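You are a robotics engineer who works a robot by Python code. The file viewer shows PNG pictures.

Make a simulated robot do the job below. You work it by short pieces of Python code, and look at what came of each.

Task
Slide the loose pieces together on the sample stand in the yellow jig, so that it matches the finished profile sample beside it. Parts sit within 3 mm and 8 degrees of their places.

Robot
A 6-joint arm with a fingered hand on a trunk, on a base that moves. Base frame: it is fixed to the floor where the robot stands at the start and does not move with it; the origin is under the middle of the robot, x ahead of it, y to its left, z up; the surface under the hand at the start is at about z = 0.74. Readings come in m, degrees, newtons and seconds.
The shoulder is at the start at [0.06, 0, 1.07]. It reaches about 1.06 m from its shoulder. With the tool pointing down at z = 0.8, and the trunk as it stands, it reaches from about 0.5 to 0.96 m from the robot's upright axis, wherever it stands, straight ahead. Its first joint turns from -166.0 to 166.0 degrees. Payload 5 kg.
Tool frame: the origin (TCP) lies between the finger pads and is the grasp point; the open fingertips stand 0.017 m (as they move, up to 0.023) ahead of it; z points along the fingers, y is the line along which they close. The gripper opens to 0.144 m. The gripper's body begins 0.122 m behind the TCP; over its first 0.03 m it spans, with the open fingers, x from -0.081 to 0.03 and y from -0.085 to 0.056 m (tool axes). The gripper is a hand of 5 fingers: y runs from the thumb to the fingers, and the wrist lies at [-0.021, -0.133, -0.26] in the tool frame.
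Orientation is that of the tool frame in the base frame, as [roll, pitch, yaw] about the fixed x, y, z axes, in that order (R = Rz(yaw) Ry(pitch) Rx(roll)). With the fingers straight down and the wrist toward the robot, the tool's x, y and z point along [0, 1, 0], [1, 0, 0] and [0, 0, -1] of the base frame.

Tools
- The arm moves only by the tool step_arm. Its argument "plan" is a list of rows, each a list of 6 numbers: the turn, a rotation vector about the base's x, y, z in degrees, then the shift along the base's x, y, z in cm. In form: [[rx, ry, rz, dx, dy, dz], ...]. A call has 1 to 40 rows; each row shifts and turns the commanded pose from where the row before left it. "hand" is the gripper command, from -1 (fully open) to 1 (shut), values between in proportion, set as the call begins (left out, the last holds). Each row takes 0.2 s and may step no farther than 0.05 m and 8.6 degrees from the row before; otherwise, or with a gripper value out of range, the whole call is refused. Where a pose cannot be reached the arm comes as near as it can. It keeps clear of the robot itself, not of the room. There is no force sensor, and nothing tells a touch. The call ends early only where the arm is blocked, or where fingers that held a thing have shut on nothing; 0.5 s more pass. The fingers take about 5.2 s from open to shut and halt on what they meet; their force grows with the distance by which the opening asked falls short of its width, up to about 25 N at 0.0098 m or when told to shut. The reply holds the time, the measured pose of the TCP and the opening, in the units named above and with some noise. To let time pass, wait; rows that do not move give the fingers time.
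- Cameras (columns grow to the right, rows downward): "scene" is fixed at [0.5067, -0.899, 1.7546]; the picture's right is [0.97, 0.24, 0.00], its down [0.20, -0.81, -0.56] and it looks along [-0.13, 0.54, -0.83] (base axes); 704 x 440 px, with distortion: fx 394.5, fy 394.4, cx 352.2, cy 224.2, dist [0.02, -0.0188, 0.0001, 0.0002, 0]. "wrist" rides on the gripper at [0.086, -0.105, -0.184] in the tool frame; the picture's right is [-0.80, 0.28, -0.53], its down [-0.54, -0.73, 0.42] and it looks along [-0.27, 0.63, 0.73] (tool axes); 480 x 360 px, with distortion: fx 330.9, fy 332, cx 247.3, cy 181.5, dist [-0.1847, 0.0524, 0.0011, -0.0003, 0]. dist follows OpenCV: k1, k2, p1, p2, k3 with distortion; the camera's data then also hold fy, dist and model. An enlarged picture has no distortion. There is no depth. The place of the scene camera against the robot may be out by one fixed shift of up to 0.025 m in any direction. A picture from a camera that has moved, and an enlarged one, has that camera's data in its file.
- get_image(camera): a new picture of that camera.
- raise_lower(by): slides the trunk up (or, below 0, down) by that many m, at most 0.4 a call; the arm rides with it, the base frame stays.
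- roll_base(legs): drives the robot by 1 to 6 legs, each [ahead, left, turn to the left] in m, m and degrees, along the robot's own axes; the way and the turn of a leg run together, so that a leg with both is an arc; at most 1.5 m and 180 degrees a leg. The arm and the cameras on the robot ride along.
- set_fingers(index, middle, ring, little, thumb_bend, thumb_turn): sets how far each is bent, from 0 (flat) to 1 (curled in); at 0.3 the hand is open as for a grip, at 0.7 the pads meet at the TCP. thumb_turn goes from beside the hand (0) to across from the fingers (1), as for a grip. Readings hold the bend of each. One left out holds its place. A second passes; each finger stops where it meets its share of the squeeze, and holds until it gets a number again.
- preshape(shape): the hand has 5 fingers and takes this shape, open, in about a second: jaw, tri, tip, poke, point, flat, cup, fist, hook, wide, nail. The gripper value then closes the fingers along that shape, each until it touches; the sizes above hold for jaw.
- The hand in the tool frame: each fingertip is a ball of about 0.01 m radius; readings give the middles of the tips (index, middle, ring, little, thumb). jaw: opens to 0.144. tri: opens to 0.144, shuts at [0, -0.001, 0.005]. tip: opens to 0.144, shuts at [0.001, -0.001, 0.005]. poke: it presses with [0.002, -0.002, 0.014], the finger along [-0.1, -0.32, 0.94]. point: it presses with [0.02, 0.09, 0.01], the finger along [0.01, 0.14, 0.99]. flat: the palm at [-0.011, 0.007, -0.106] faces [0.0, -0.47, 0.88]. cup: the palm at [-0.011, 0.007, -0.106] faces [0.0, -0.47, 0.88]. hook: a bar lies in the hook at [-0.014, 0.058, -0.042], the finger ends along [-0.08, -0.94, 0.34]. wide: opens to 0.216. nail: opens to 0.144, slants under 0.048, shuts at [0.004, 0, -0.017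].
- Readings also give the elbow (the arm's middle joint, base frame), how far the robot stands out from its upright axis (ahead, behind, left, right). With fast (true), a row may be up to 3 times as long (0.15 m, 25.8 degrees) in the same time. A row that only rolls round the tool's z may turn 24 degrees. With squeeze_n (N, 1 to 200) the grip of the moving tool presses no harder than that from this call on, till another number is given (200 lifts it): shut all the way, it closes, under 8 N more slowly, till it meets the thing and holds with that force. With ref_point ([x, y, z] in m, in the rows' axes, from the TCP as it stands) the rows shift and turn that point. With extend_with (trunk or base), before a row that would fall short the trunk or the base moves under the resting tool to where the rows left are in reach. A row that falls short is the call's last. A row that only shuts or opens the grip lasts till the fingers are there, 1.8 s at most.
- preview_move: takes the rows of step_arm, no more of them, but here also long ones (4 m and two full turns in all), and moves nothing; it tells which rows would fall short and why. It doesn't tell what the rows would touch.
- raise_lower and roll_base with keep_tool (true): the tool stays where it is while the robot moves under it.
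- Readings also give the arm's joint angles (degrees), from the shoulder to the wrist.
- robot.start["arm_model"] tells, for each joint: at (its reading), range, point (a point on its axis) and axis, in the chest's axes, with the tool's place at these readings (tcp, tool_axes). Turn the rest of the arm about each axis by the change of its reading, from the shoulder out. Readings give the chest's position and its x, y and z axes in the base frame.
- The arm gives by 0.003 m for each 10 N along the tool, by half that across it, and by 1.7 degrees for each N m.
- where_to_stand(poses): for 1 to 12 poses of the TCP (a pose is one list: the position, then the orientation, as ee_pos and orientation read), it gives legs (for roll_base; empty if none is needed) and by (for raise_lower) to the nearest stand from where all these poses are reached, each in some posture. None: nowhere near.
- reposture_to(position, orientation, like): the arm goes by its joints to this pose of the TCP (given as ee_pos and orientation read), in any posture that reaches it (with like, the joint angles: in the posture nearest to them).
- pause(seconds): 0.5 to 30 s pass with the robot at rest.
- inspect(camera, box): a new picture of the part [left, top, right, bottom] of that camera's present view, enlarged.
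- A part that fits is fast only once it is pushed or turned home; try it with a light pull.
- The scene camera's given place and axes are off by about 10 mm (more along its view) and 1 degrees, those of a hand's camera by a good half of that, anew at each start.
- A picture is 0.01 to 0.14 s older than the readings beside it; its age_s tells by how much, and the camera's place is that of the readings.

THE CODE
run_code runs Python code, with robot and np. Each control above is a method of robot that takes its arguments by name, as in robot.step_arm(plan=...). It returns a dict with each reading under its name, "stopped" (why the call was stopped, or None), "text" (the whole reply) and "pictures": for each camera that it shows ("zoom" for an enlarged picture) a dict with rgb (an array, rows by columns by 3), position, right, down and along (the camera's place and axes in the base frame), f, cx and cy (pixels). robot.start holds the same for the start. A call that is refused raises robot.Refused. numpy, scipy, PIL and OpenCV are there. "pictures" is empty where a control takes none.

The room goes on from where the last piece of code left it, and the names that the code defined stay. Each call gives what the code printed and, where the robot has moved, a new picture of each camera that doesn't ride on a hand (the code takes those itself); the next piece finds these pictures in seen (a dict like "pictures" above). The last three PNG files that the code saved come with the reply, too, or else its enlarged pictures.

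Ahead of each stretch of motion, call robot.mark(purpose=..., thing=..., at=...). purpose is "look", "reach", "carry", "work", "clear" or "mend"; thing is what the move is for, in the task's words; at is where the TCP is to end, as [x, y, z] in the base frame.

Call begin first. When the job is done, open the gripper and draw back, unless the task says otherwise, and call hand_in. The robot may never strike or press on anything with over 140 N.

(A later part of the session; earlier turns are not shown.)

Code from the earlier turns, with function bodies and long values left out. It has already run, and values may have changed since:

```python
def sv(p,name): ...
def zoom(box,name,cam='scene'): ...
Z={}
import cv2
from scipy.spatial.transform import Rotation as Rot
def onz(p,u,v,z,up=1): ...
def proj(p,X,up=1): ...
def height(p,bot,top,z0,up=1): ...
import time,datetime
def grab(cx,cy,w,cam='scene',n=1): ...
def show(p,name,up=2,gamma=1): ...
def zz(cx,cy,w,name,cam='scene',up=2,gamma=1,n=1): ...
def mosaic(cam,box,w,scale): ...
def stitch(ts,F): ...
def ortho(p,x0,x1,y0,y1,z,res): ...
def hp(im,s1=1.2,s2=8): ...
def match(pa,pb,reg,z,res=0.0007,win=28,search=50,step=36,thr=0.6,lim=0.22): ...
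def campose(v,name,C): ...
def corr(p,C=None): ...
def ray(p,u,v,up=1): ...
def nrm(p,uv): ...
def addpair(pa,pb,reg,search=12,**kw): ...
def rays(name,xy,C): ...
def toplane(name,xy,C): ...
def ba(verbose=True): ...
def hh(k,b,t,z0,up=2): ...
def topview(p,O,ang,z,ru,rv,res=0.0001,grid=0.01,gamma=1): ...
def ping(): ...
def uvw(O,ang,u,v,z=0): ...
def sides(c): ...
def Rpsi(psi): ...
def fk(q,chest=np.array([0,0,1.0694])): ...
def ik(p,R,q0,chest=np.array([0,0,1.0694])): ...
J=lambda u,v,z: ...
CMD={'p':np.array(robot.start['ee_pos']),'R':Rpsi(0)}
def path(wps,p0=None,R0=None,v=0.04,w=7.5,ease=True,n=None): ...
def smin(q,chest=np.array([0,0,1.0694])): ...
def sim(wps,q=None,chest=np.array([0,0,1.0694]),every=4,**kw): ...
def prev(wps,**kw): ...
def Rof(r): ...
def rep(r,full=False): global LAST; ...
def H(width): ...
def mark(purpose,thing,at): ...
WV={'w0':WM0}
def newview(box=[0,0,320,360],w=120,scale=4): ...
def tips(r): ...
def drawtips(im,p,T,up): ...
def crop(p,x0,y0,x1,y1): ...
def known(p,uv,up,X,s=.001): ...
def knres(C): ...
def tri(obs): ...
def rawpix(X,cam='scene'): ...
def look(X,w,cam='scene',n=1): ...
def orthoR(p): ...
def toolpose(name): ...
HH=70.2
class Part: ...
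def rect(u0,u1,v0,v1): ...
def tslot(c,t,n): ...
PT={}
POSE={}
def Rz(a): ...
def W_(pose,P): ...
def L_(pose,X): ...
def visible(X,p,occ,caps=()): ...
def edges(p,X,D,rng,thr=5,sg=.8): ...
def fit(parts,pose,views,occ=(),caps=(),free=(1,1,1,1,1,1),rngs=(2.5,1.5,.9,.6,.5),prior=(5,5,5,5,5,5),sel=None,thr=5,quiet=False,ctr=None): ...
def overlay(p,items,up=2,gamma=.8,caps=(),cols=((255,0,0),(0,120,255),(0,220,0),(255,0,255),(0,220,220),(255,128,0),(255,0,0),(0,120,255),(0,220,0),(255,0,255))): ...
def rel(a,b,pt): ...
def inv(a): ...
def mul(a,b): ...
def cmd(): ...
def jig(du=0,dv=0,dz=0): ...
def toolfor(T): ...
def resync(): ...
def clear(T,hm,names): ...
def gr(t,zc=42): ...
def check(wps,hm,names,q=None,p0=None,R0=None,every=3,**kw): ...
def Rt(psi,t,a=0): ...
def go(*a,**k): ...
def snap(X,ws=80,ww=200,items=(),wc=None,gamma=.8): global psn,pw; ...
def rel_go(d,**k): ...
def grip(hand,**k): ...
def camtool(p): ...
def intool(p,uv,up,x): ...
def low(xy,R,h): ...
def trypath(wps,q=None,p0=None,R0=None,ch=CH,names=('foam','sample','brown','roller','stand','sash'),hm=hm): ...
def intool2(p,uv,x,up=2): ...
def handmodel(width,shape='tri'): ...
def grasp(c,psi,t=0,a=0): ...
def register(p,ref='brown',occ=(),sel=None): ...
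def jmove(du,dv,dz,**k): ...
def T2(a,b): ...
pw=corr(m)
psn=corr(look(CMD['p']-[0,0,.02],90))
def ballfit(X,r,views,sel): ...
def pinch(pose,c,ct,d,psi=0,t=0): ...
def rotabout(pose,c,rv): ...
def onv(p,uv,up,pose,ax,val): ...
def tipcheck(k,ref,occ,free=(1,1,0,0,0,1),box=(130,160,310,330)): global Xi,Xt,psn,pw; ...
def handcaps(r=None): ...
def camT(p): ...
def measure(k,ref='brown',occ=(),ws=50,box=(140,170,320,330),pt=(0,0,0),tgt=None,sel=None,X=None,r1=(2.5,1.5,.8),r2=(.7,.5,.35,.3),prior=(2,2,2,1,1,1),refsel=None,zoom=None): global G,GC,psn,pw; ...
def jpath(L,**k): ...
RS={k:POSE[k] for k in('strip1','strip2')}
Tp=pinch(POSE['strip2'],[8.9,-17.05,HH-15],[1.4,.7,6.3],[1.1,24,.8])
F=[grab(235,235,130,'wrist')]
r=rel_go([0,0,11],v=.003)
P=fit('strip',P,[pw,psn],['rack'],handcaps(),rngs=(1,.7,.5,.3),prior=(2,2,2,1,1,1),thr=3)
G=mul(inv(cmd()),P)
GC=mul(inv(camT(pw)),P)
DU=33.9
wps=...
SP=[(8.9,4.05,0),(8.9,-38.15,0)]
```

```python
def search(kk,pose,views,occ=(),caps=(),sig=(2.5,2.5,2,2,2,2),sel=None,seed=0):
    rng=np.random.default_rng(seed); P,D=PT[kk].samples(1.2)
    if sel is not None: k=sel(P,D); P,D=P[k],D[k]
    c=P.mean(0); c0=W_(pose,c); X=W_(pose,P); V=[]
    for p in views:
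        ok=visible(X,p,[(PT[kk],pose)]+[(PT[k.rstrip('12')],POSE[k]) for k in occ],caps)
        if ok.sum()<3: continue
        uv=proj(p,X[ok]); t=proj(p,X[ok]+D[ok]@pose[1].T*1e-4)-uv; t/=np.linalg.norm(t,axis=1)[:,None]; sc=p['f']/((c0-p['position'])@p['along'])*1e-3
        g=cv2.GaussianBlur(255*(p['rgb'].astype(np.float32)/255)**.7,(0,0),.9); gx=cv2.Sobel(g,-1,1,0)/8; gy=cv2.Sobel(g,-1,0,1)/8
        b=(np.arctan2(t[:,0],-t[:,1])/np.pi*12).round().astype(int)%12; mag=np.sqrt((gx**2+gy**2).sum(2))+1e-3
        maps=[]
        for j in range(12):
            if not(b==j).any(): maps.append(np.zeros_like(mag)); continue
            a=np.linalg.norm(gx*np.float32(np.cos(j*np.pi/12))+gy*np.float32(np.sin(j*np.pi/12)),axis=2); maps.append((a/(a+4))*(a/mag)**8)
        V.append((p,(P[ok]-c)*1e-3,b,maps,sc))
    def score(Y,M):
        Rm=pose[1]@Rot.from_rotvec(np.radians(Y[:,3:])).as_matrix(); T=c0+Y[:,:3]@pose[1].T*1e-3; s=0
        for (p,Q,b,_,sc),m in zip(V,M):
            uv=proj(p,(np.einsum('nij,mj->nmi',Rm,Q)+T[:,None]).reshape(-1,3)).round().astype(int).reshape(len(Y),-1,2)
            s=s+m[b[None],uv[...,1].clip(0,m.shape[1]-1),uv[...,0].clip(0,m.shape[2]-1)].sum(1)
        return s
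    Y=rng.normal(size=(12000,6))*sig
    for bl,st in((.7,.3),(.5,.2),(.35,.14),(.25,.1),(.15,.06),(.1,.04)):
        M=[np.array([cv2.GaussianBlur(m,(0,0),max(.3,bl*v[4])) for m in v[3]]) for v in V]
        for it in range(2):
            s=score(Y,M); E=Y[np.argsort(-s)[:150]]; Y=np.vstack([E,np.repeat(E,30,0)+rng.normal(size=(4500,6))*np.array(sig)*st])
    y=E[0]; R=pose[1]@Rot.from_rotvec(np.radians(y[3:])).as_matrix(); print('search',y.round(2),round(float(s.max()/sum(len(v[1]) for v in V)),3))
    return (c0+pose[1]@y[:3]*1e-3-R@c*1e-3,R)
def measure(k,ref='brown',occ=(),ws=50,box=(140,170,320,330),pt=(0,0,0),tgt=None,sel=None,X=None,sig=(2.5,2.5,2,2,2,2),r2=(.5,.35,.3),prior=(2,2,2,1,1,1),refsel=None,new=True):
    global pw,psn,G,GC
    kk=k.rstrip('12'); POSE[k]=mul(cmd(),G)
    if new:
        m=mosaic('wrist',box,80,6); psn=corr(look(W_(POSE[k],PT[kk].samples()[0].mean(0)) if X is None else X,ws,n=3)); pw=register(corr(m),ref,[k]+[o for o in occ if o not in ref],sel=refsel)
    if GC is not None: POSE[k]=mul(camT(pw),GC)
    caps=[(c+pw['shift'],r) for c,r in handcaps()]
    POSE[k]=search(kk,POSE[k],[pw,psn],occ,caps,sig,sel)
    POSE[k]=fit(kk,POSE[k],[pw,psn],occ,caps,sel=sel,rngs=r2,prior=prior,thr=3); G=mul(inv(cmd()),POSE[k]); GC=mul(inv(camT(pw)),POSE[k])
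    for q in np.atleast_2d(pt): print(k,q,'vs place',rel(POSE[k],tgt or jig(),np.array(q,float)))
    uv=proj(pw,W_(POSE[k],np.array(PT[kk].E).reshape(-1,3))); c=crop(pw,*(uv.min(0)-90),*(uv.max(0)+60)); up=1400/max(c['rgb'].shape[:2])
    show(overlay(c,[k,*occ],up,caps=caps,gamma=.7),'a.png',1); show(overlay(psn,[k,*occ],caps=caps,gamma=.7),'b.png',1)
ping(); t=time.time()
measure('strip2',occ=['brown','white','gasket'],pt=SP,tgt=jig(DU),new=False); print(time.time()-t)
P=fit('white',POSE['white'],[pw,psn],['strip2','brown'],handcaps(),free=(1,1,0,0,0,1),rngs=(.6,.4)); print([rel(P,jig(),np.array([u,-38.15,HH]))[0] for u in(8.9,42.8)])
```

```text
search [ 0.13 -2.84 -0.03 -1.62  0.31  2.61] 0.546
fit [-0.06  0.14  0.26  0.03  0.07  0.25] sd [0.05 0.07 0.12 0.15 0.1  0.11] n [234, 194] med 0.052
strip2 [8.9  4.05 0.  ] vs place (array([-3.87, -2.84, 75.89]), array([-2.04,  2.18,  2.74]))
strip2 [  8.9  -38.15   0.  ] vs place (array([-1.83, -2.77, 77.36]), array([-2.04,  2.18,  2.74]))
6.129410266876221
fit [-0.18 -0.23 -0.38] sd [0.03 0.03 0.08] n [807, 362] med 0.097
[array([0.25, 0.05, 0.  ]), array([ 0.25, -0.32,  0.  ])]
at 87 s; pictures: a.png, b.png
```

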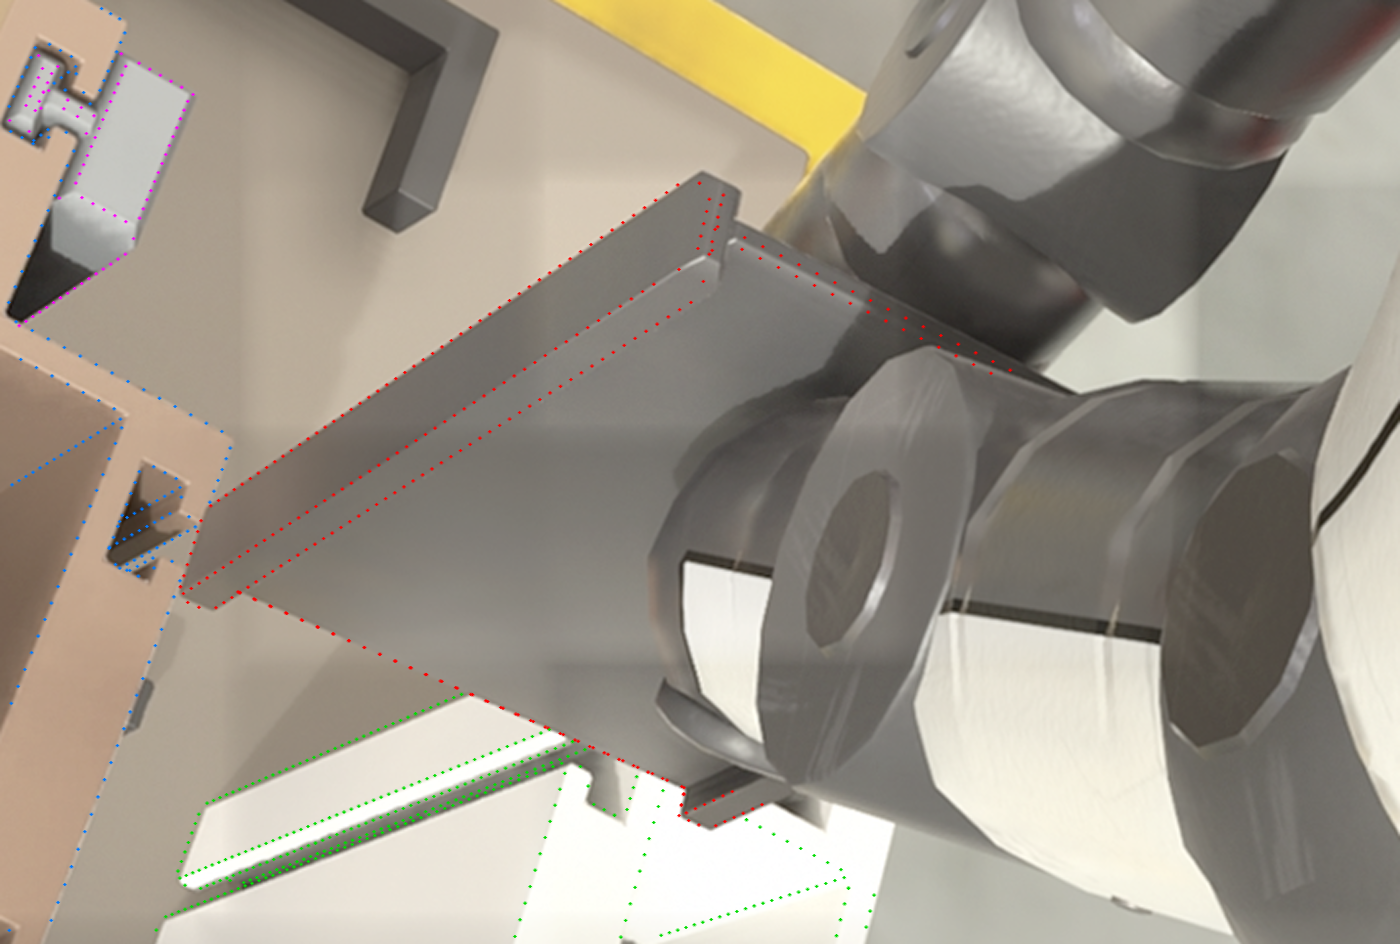

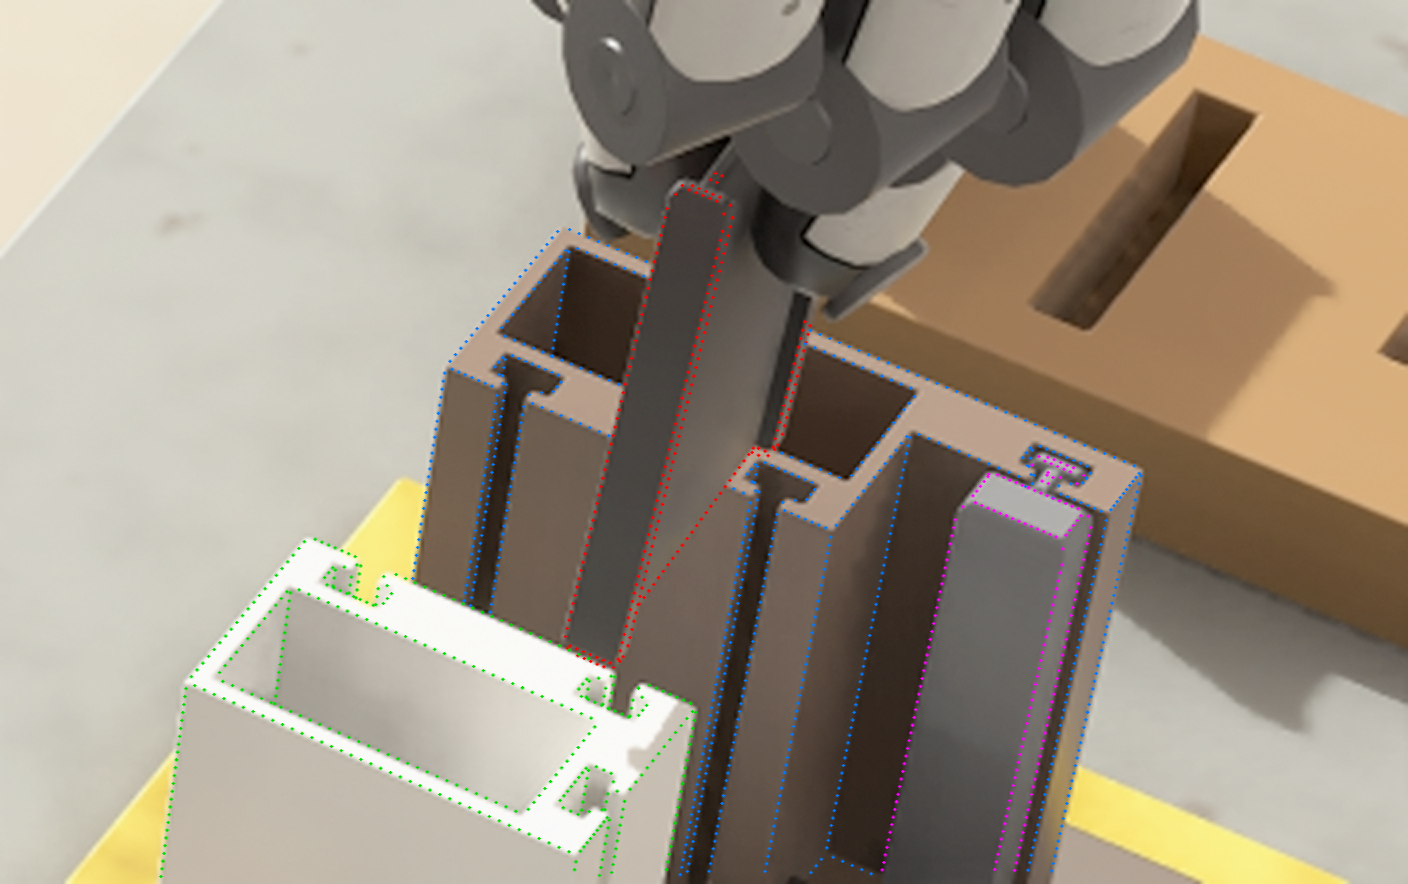

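```python
POSE['white']=P
go([toolfor(jig(DU+.1,-.25,HH+2.8))],v=.0015,w=1.5,hold=1)
MS=dict(occ=['brown','white','gasket'],ws=50,pt=SP,box=(140,170,330,350),sig=(.8,.8,.8,.8,.8,.8))
measure('strip2',tgt=jig(DU),X=W_(jig(),[40,-15,HH+20]),**MS)
```

```text
t 88.3 pos [0.518, 0.0923, 0.8844] err mm [-0.5 -0.5  1. ] deg [0.15 0.   0.19] grip 0.0 stopped None
fit [-1.36  0.54  0.14] sd [0.07 0.06 0.2 ] n [586] med 0.051
search [ 0.05 -0.09  0.39  0.49  0.49 -0.25] 0.506
fit [-0.   -0.03 -0.21 -0.12 -0.15 -0.01] sd [0.06 0.07 0.11 0.14 0.1  0.11] n [229, 165] med 0.044
strip2 [8.9  4.05 0.  ] vs place (array([-0.64, -0.96, 73.2 ]), array([0.75, 0.58, 0.03]))
strip2 [  8.9  -38.15   0.  ] vs place (array([-0.62, -0.95, 72.65]), array([0.75, 0.58, 0.03]))
at 88 s; pictures: scene, a.png, b.png
```

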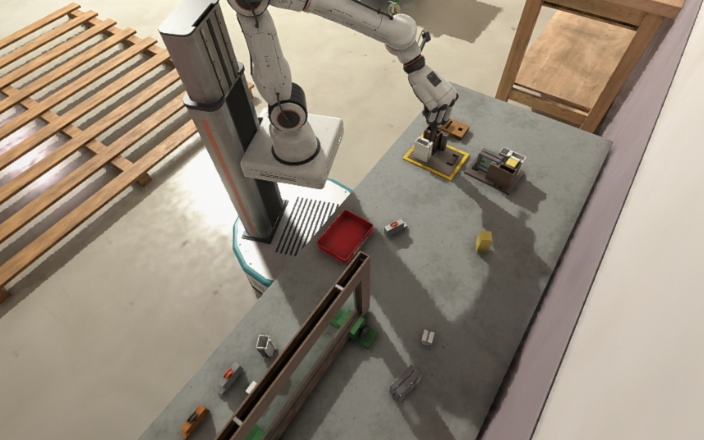

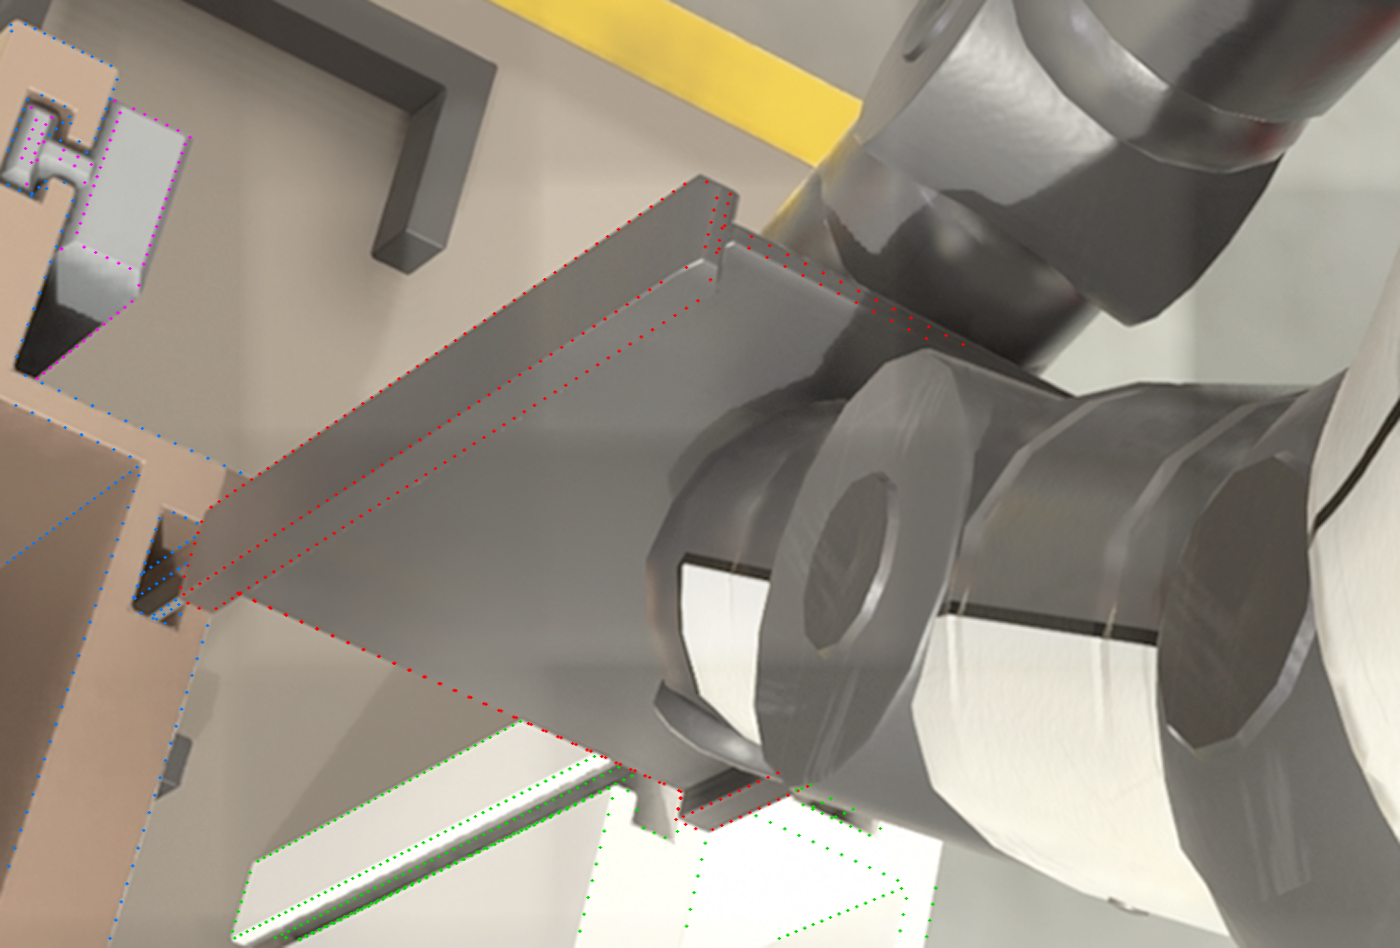

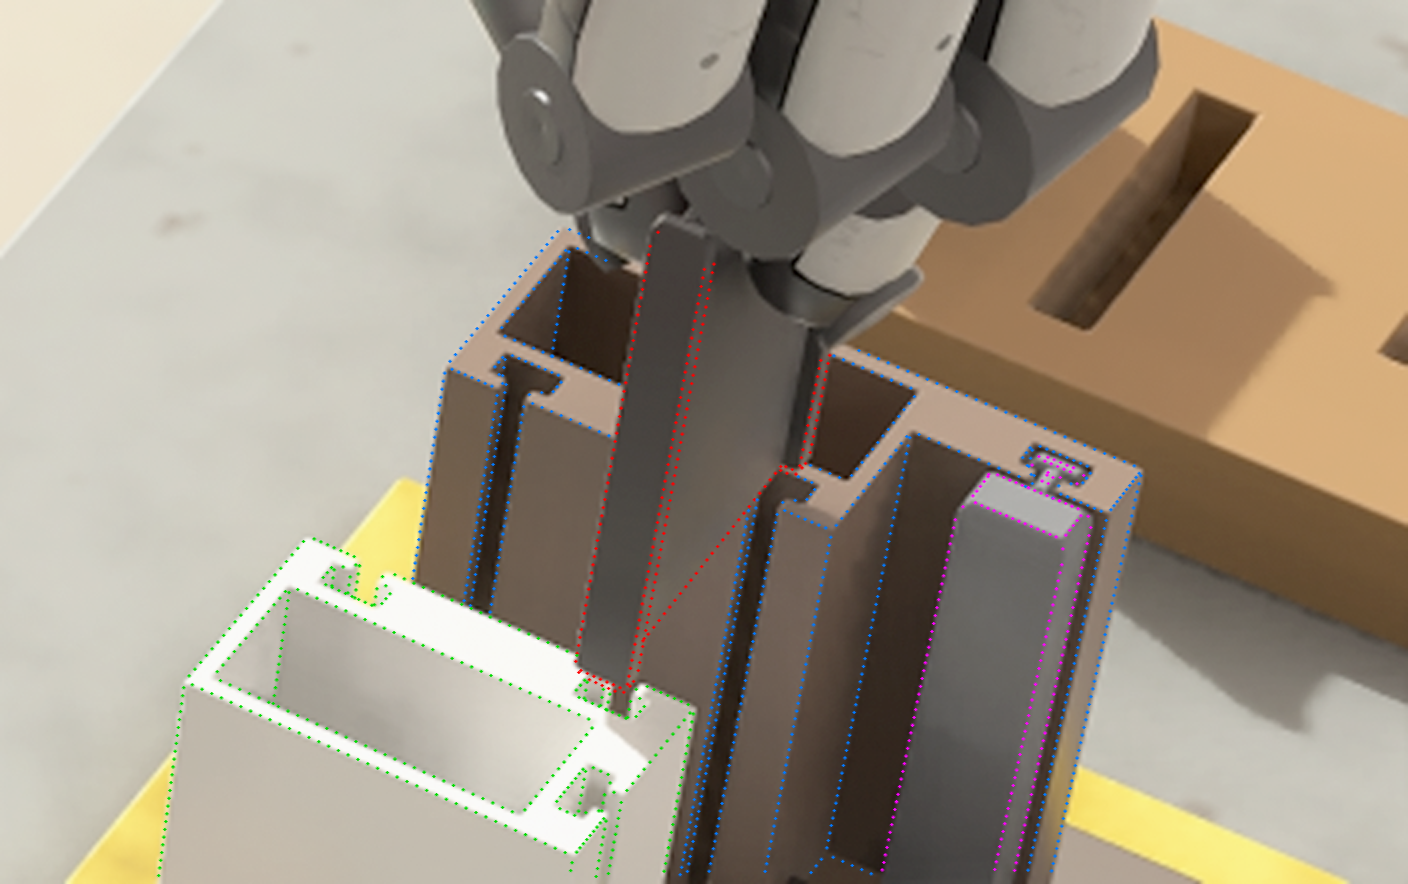

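```python
mark('work','black strip (slide into both shells)',toolfor(jig(DU,0,12))[0])
jpath([(.7,.6,-1.3),(.7,.6,-3.3)],v=.0015,ease=False)
measure('strip2',tgt=jig(DU),X=W_(jig(),[40,-15,HH+20]),**MS)
```

```text
t 89.2 pos [0.5193, 0.0925, 0.8802] err mm [-0.1 -0.6  0.1] deg [-0.03  0.09  0.09] grip 0.0 stopped None
fit [-0.2  -0.8  -0.02] sd [0.07 0.06 0.19] n [588] med 0.052
search [-0.28  0.26  0.13 -0.5  -0.54  0.19] 0.486
fit [ 0.23 -0.21 -0.36  0.21  0.28 -0.08] sd [0.07 0.08 0.15 0.16 0.11 0.12] n [219, 169] med 0.043
strip2 [8.9  4.05 0.  ] vs place (array([ 0.23, -0.21, 69.9 ]), array([0.39, 0.44, 0.16]))
strip2 [  8.9  -38.15   0.  ] vs place (array([ 0.35, -0.21, 69.61]), array([0.39, 0.44, 0.16]))
at 89 s; pictures: scene, a.png, b.png
```

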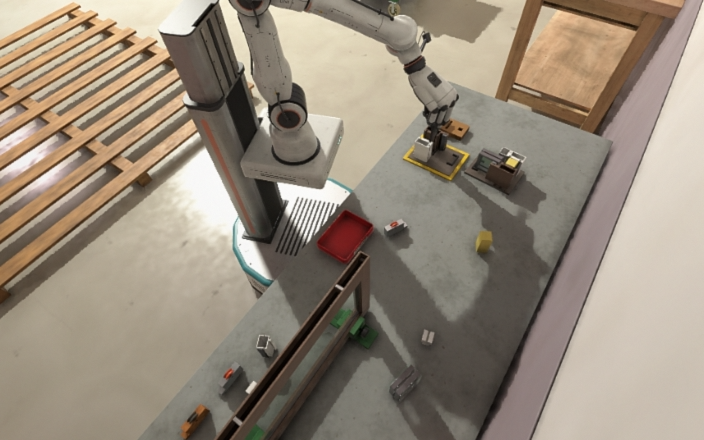

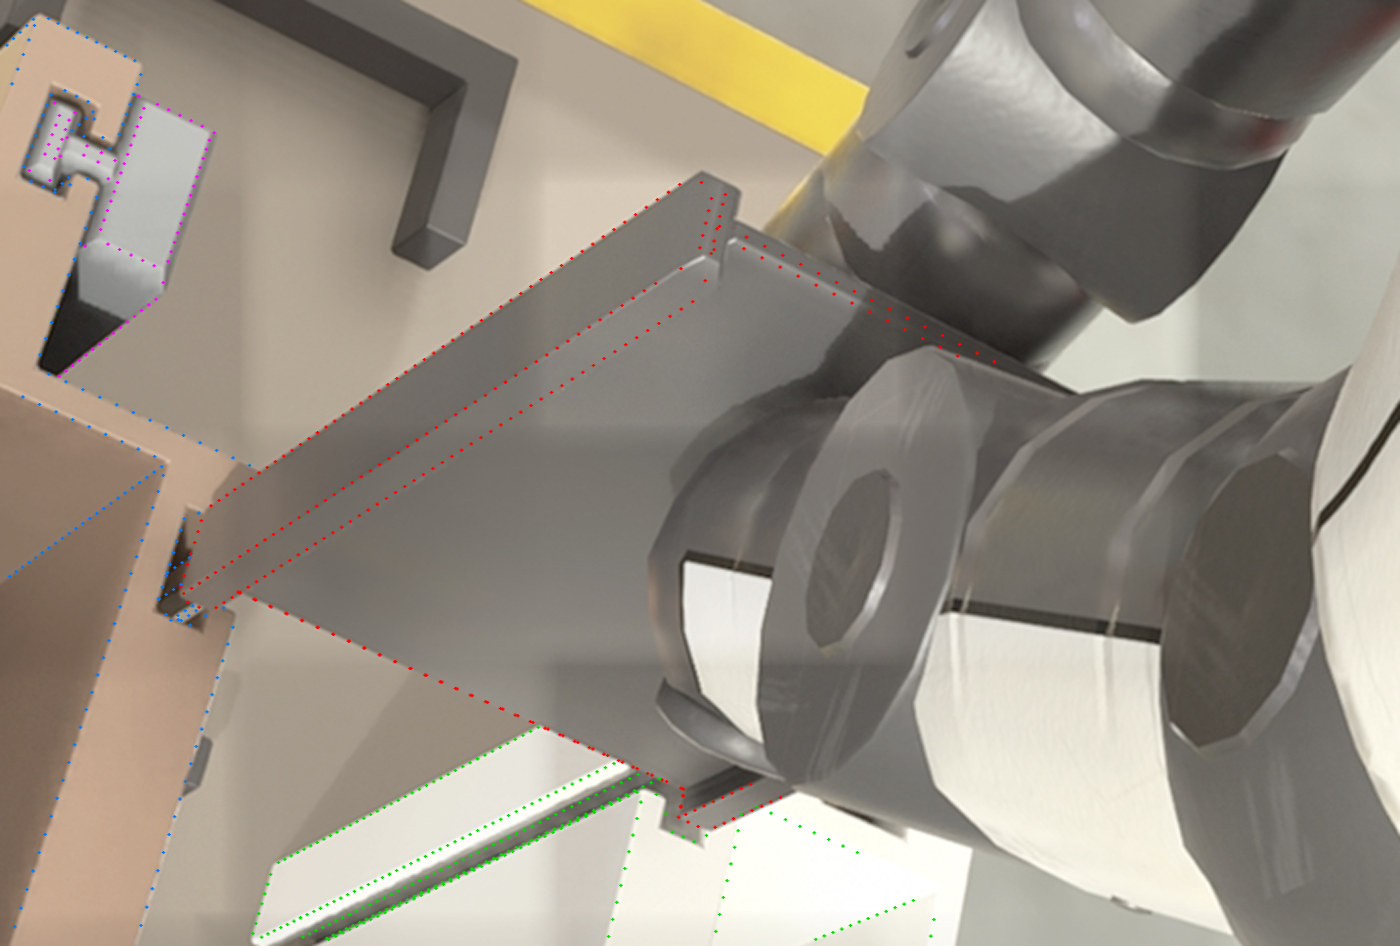

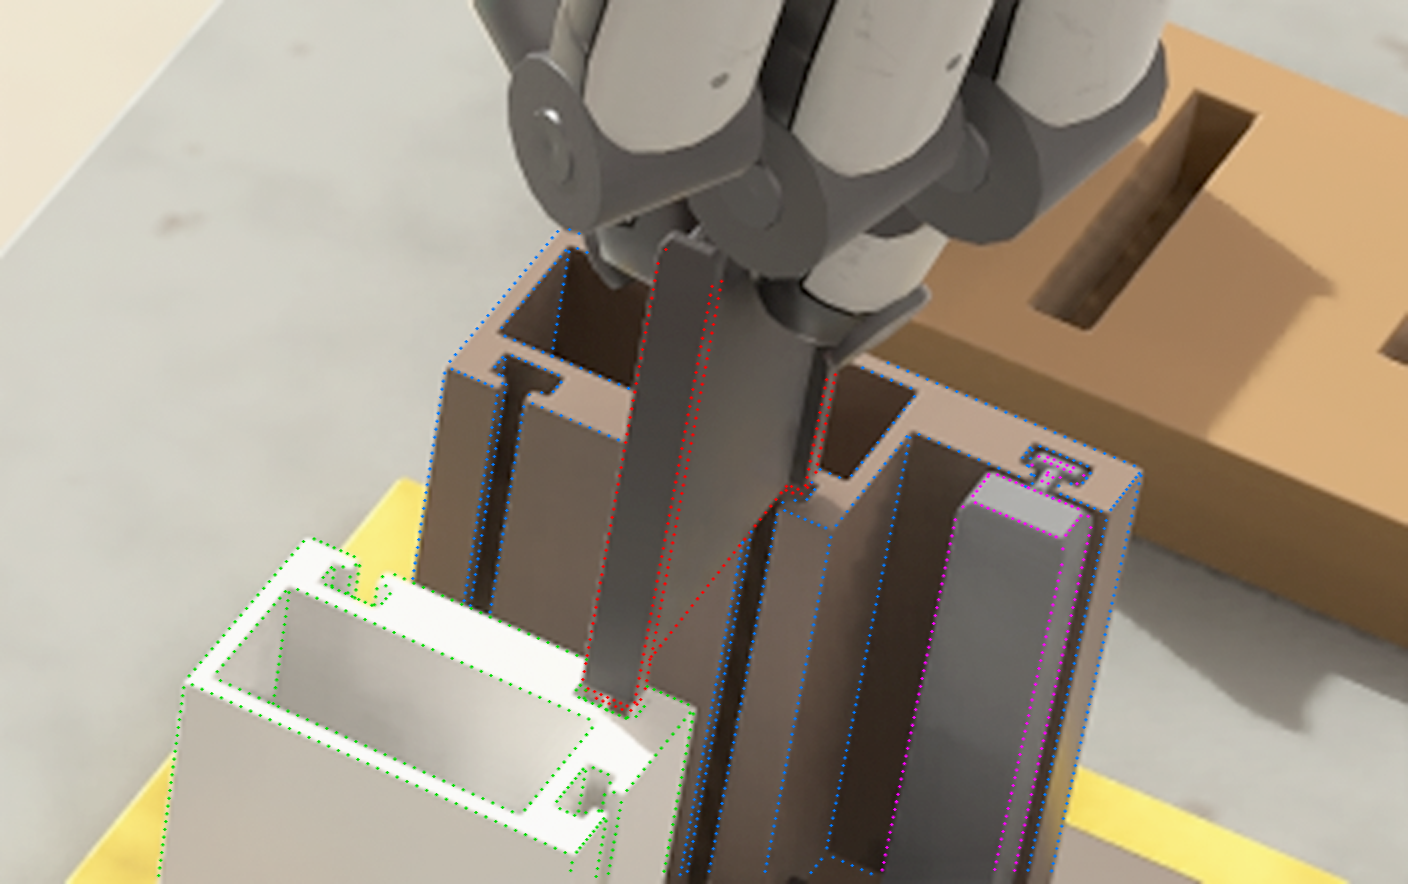

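```python
print(clear(toolfor(jig(DU,0,12)),handmodel(.0,'tip'),['brown','white']))
jpath([(0,0,-8)],v=.002,ease=False)
F=[grab(235,245,150,'wrist')]; show(F[0],'c.png',2,.7)
measure('strip2',tgt=jig(DU),X=W_(jig(),[40,-15,HH+10]),**MS)
d=[rel(POSE['strip2'],jig(DU),np.array(q))[0] for q in SP]
assert all(abs(x[0])<1 and abs(x[1])<1 and x[2]<63.5 for x in d)
e=rel(POSE['strip2'],jig(DU),np.array([8.9,-17,55]))[0]; print(e)
jpath([(.15-e[0],-.15-e[1],-15),(.15-e[0],-.15-e[1],12-e[2])],v=.005)
measure('strip2',tgt=jig(DU),X=W_(jig(),[40,-15,HH-20]),**MS)
```

```text
{'table': 66.1, 'brown': 4.4, 'white': 5.6}
t 90.5 pos [0.5188, 0.093, 0.8714] err mm [-0.6 -0.1 -0.7] deg [-0.07  0.    0.09] grip 0.0 stopped None
fit [ 0.6  -0.65  1.16] sd [0.07 0.06 0.2 ] n [591] med 0.053
search [ 0.04 -0.18  0.19  0.44  0.67 -0.1 ] 0.476
fit [-0.12  0.15  0.26  0.    0.02  0.01] sd [0.14 0.17 0.31 0.16 0.12 0.2 ] n [185, 123] med 0.043
strip2 [8.9  4.05 0.  ] vs place (array([ 0.39, -0.21, 61.94]), array([0.88, 1.08, 0.08]))
strip2 [  8.9  -38.15   0.  ] vs place (array([ 0.44, -0.2 , 61.29]), array([0.88, 1.08, 0.08]))
[ 1.46 -1.05 61.6 ]
t 93.0 pos [0.5187, 0.0952, 0.8213] err mm [ 0.2  0.8 -1.2] deg [-0.03  0.09  0.09] grip 0.0 stopped None
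fit [-0.17 -0.95 -0.12] sd [0.07 0.06 0.15] n [570] med 0.039
search [-0.1  -0.09 -0.62 -0.63 -1.13  0.46] 0.464
fit [-0.06 -0.01  0.05 -0.05 -0.14 -0.15] sd [0.12 0.56 0.28 0.75 0.23 0.39] n [56, 28] med 0.044
strip2 [8.9  4.05 0.  ] vs place (array([-0.38,  0.91, 10.57]), array([ 0.15, -0.09,  0.35]))
strip2 [  8.9  -38.15   0.  ] vs place (array([-0.12,  0.91, 10.46]), array([ 0.15, -0.09,  0.35]))
at 93 s; pictures: scene, c.png, a.png, b.png
```

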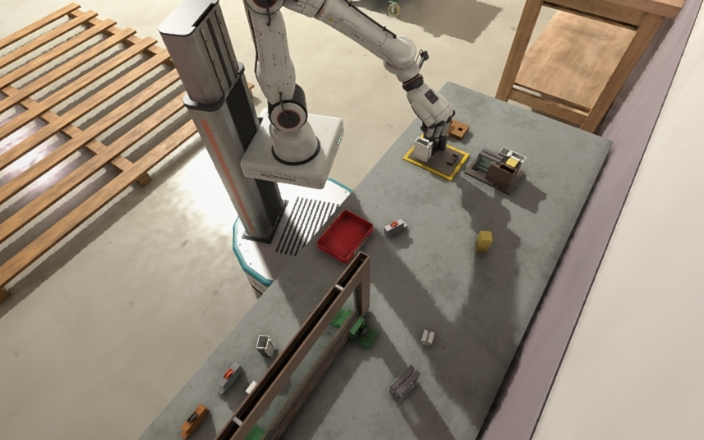

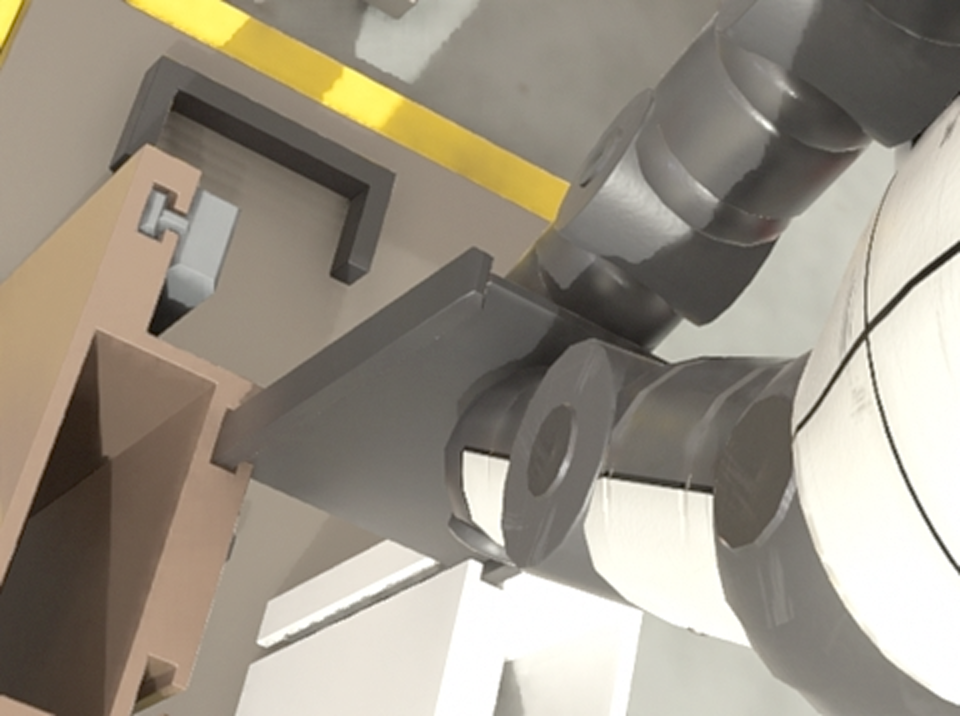

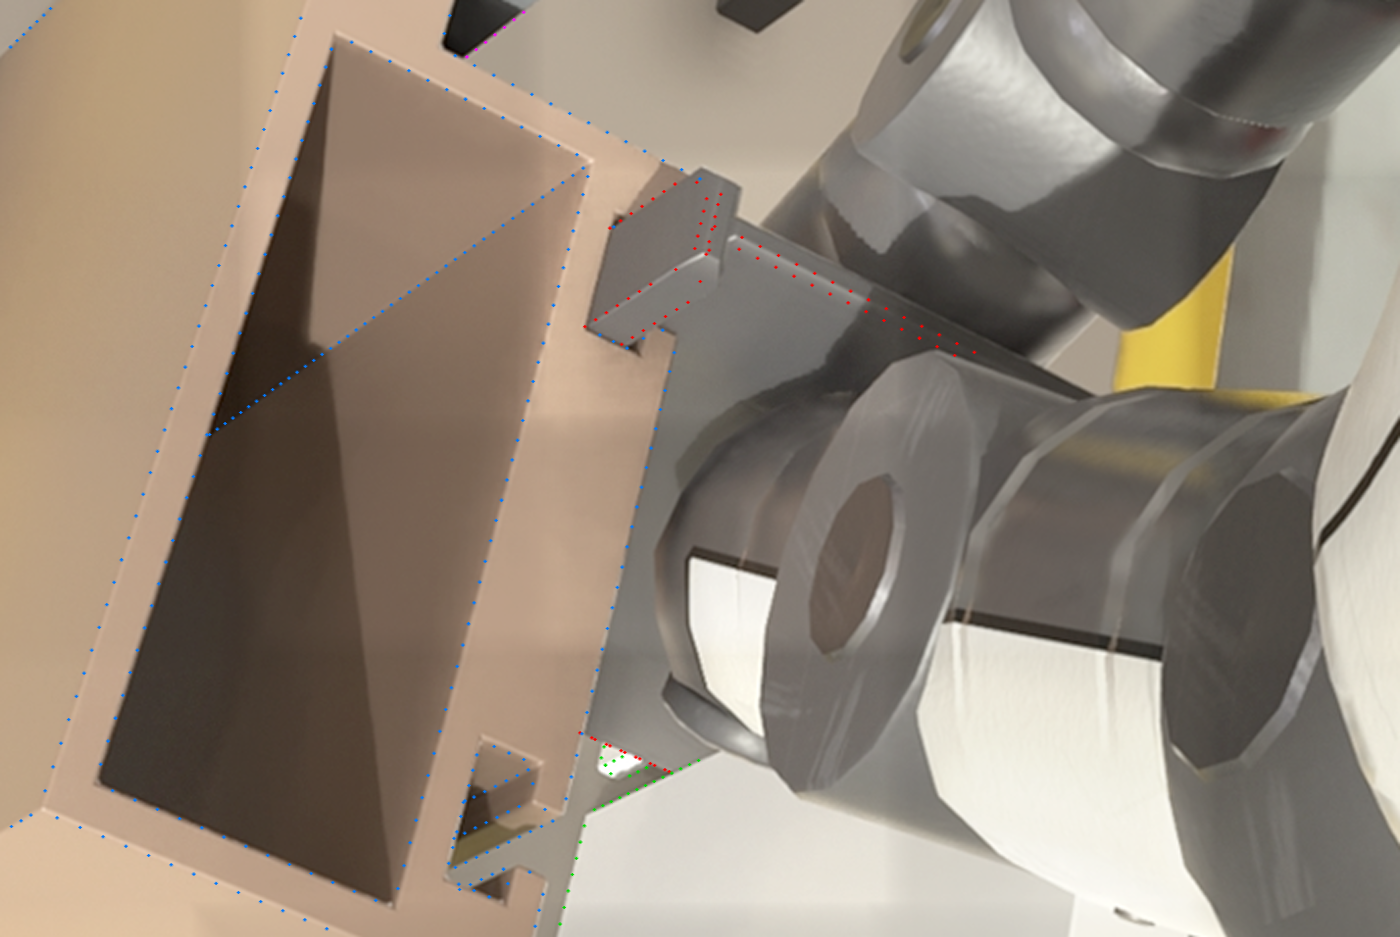

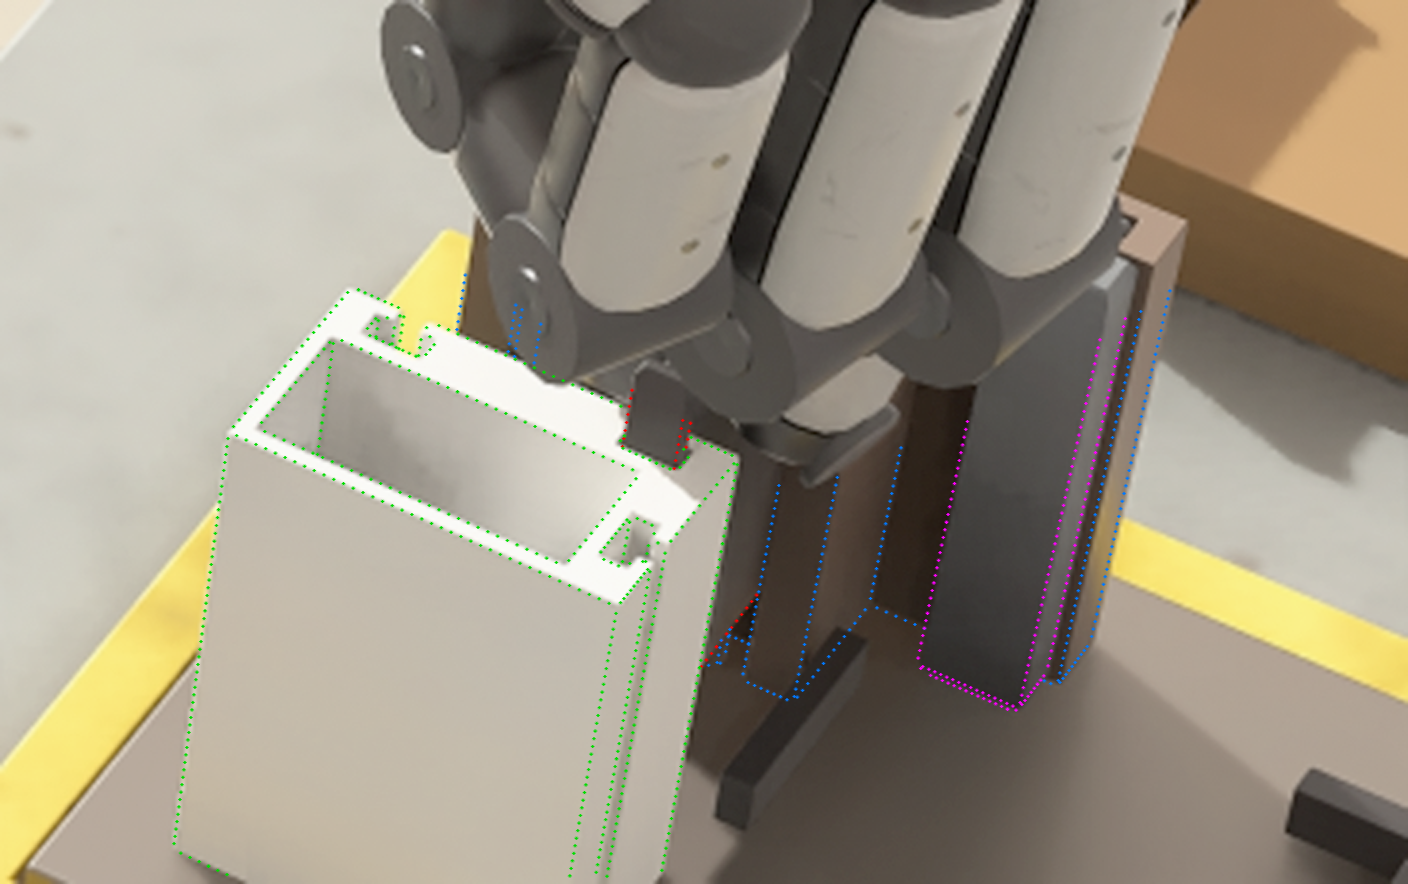

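```python
GS=G; GCS=GC; print(inv(G)[0]*1e3,np.degrees(Rot.from_matrix(inv(G)[1]@Rt(0,0).T).as_rotvec()))
mark('clear','black strip (loose piece)',CMD['p']+[0,0,.025])
grip(H(.020))
F=[grab(235,245,150,'wrist')]; show(F[0],'c.png',2,.7)
POSE['strip2']=jig(DU)
Tp=pinch(POSE['strip1'],[8.9,-17.05,HH-14],[2,-1.6,6.1],[1.7,22,.6])
mark('reach','second black strip (loose piece)',Tp[0])
wps=[(CMD['p']+[0,0,.028],None),(W_(jig(),[30,25,108]),None),(Tp[0]+[0,0,.042]-POSE['brown'][1][:,1]*.008,Tp[1]),(Tp[0]+[0,0,.028],None),Tp]
print(trypath(wps,names=('brown','white','strip1'),hm=handmodel(.02,'tip')))
r=go(wps,v=.015); print(r['fingertips'],r['bend'])
tipcheck('strip1','rack',['rack'])
```

```text
[ 10.2    -18.0444  63.7354] [ 0.4816 -2.3265 -6.2183]
t 94.7 pos [0.5189, 0.0957, 0.8213] err mm [ 0.4  1.3 -1.2] deg [-0.03  0.09  0.09] grip 0.0201 stopped None
[[0.0011, 0.0198, 0.0059], [-0.0132, -0.0059, -0.0675], [-0.0349, -0.0104, -0.0778], [-0.0515, -0.0105, -0.0899], [0.0001, -0.0215, 0.0035]] [0.64, 0.93, 0.95, 0.97, 0.65, 1.0]
(array([-42.,   9.,   0., 120., -66.,  54.,  88.]), np.float64(0.26), 7, {'strip1': 4.1})
t 98.7 pos [0.5242, 0.2502, 0.8054] err mm [ 1.4 -0.7 -0.2] deg [-0.34  0.11  0.17] grip 0.0201 stopped None
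[[0.0011, 0.0198, 0.0059], [-0.0121, -0.0055, -0.0666], [-0.0349, -0.0104, -0.0778], [-0.051, -0.0117, -0.0878], [0.0001, -0.0215, 0.0035]] [0.64, 0.93, 0.95, 0.96, 0.65, 1.0]
fit [-1.97  0.03  1.03] sd [0.09 0.06 0.18] n [345] med 0.067
fit [ 0.47 -0.04 -0.93] sd [0.09 0.1  0.18] n [123, 84] med 0.08
in part [ 31.6 -18.9  55.7] [ -8.3 -18.   56.7] by readings [[33.2, -19.4, 55.8], [-8.1, -18.0, 57.0]] cmd frame [ 1.5 21.6  7.2] [ -0.  -18.2   5.1]
at 99 s; pictures: scene, c.png, a.png, b.png
```

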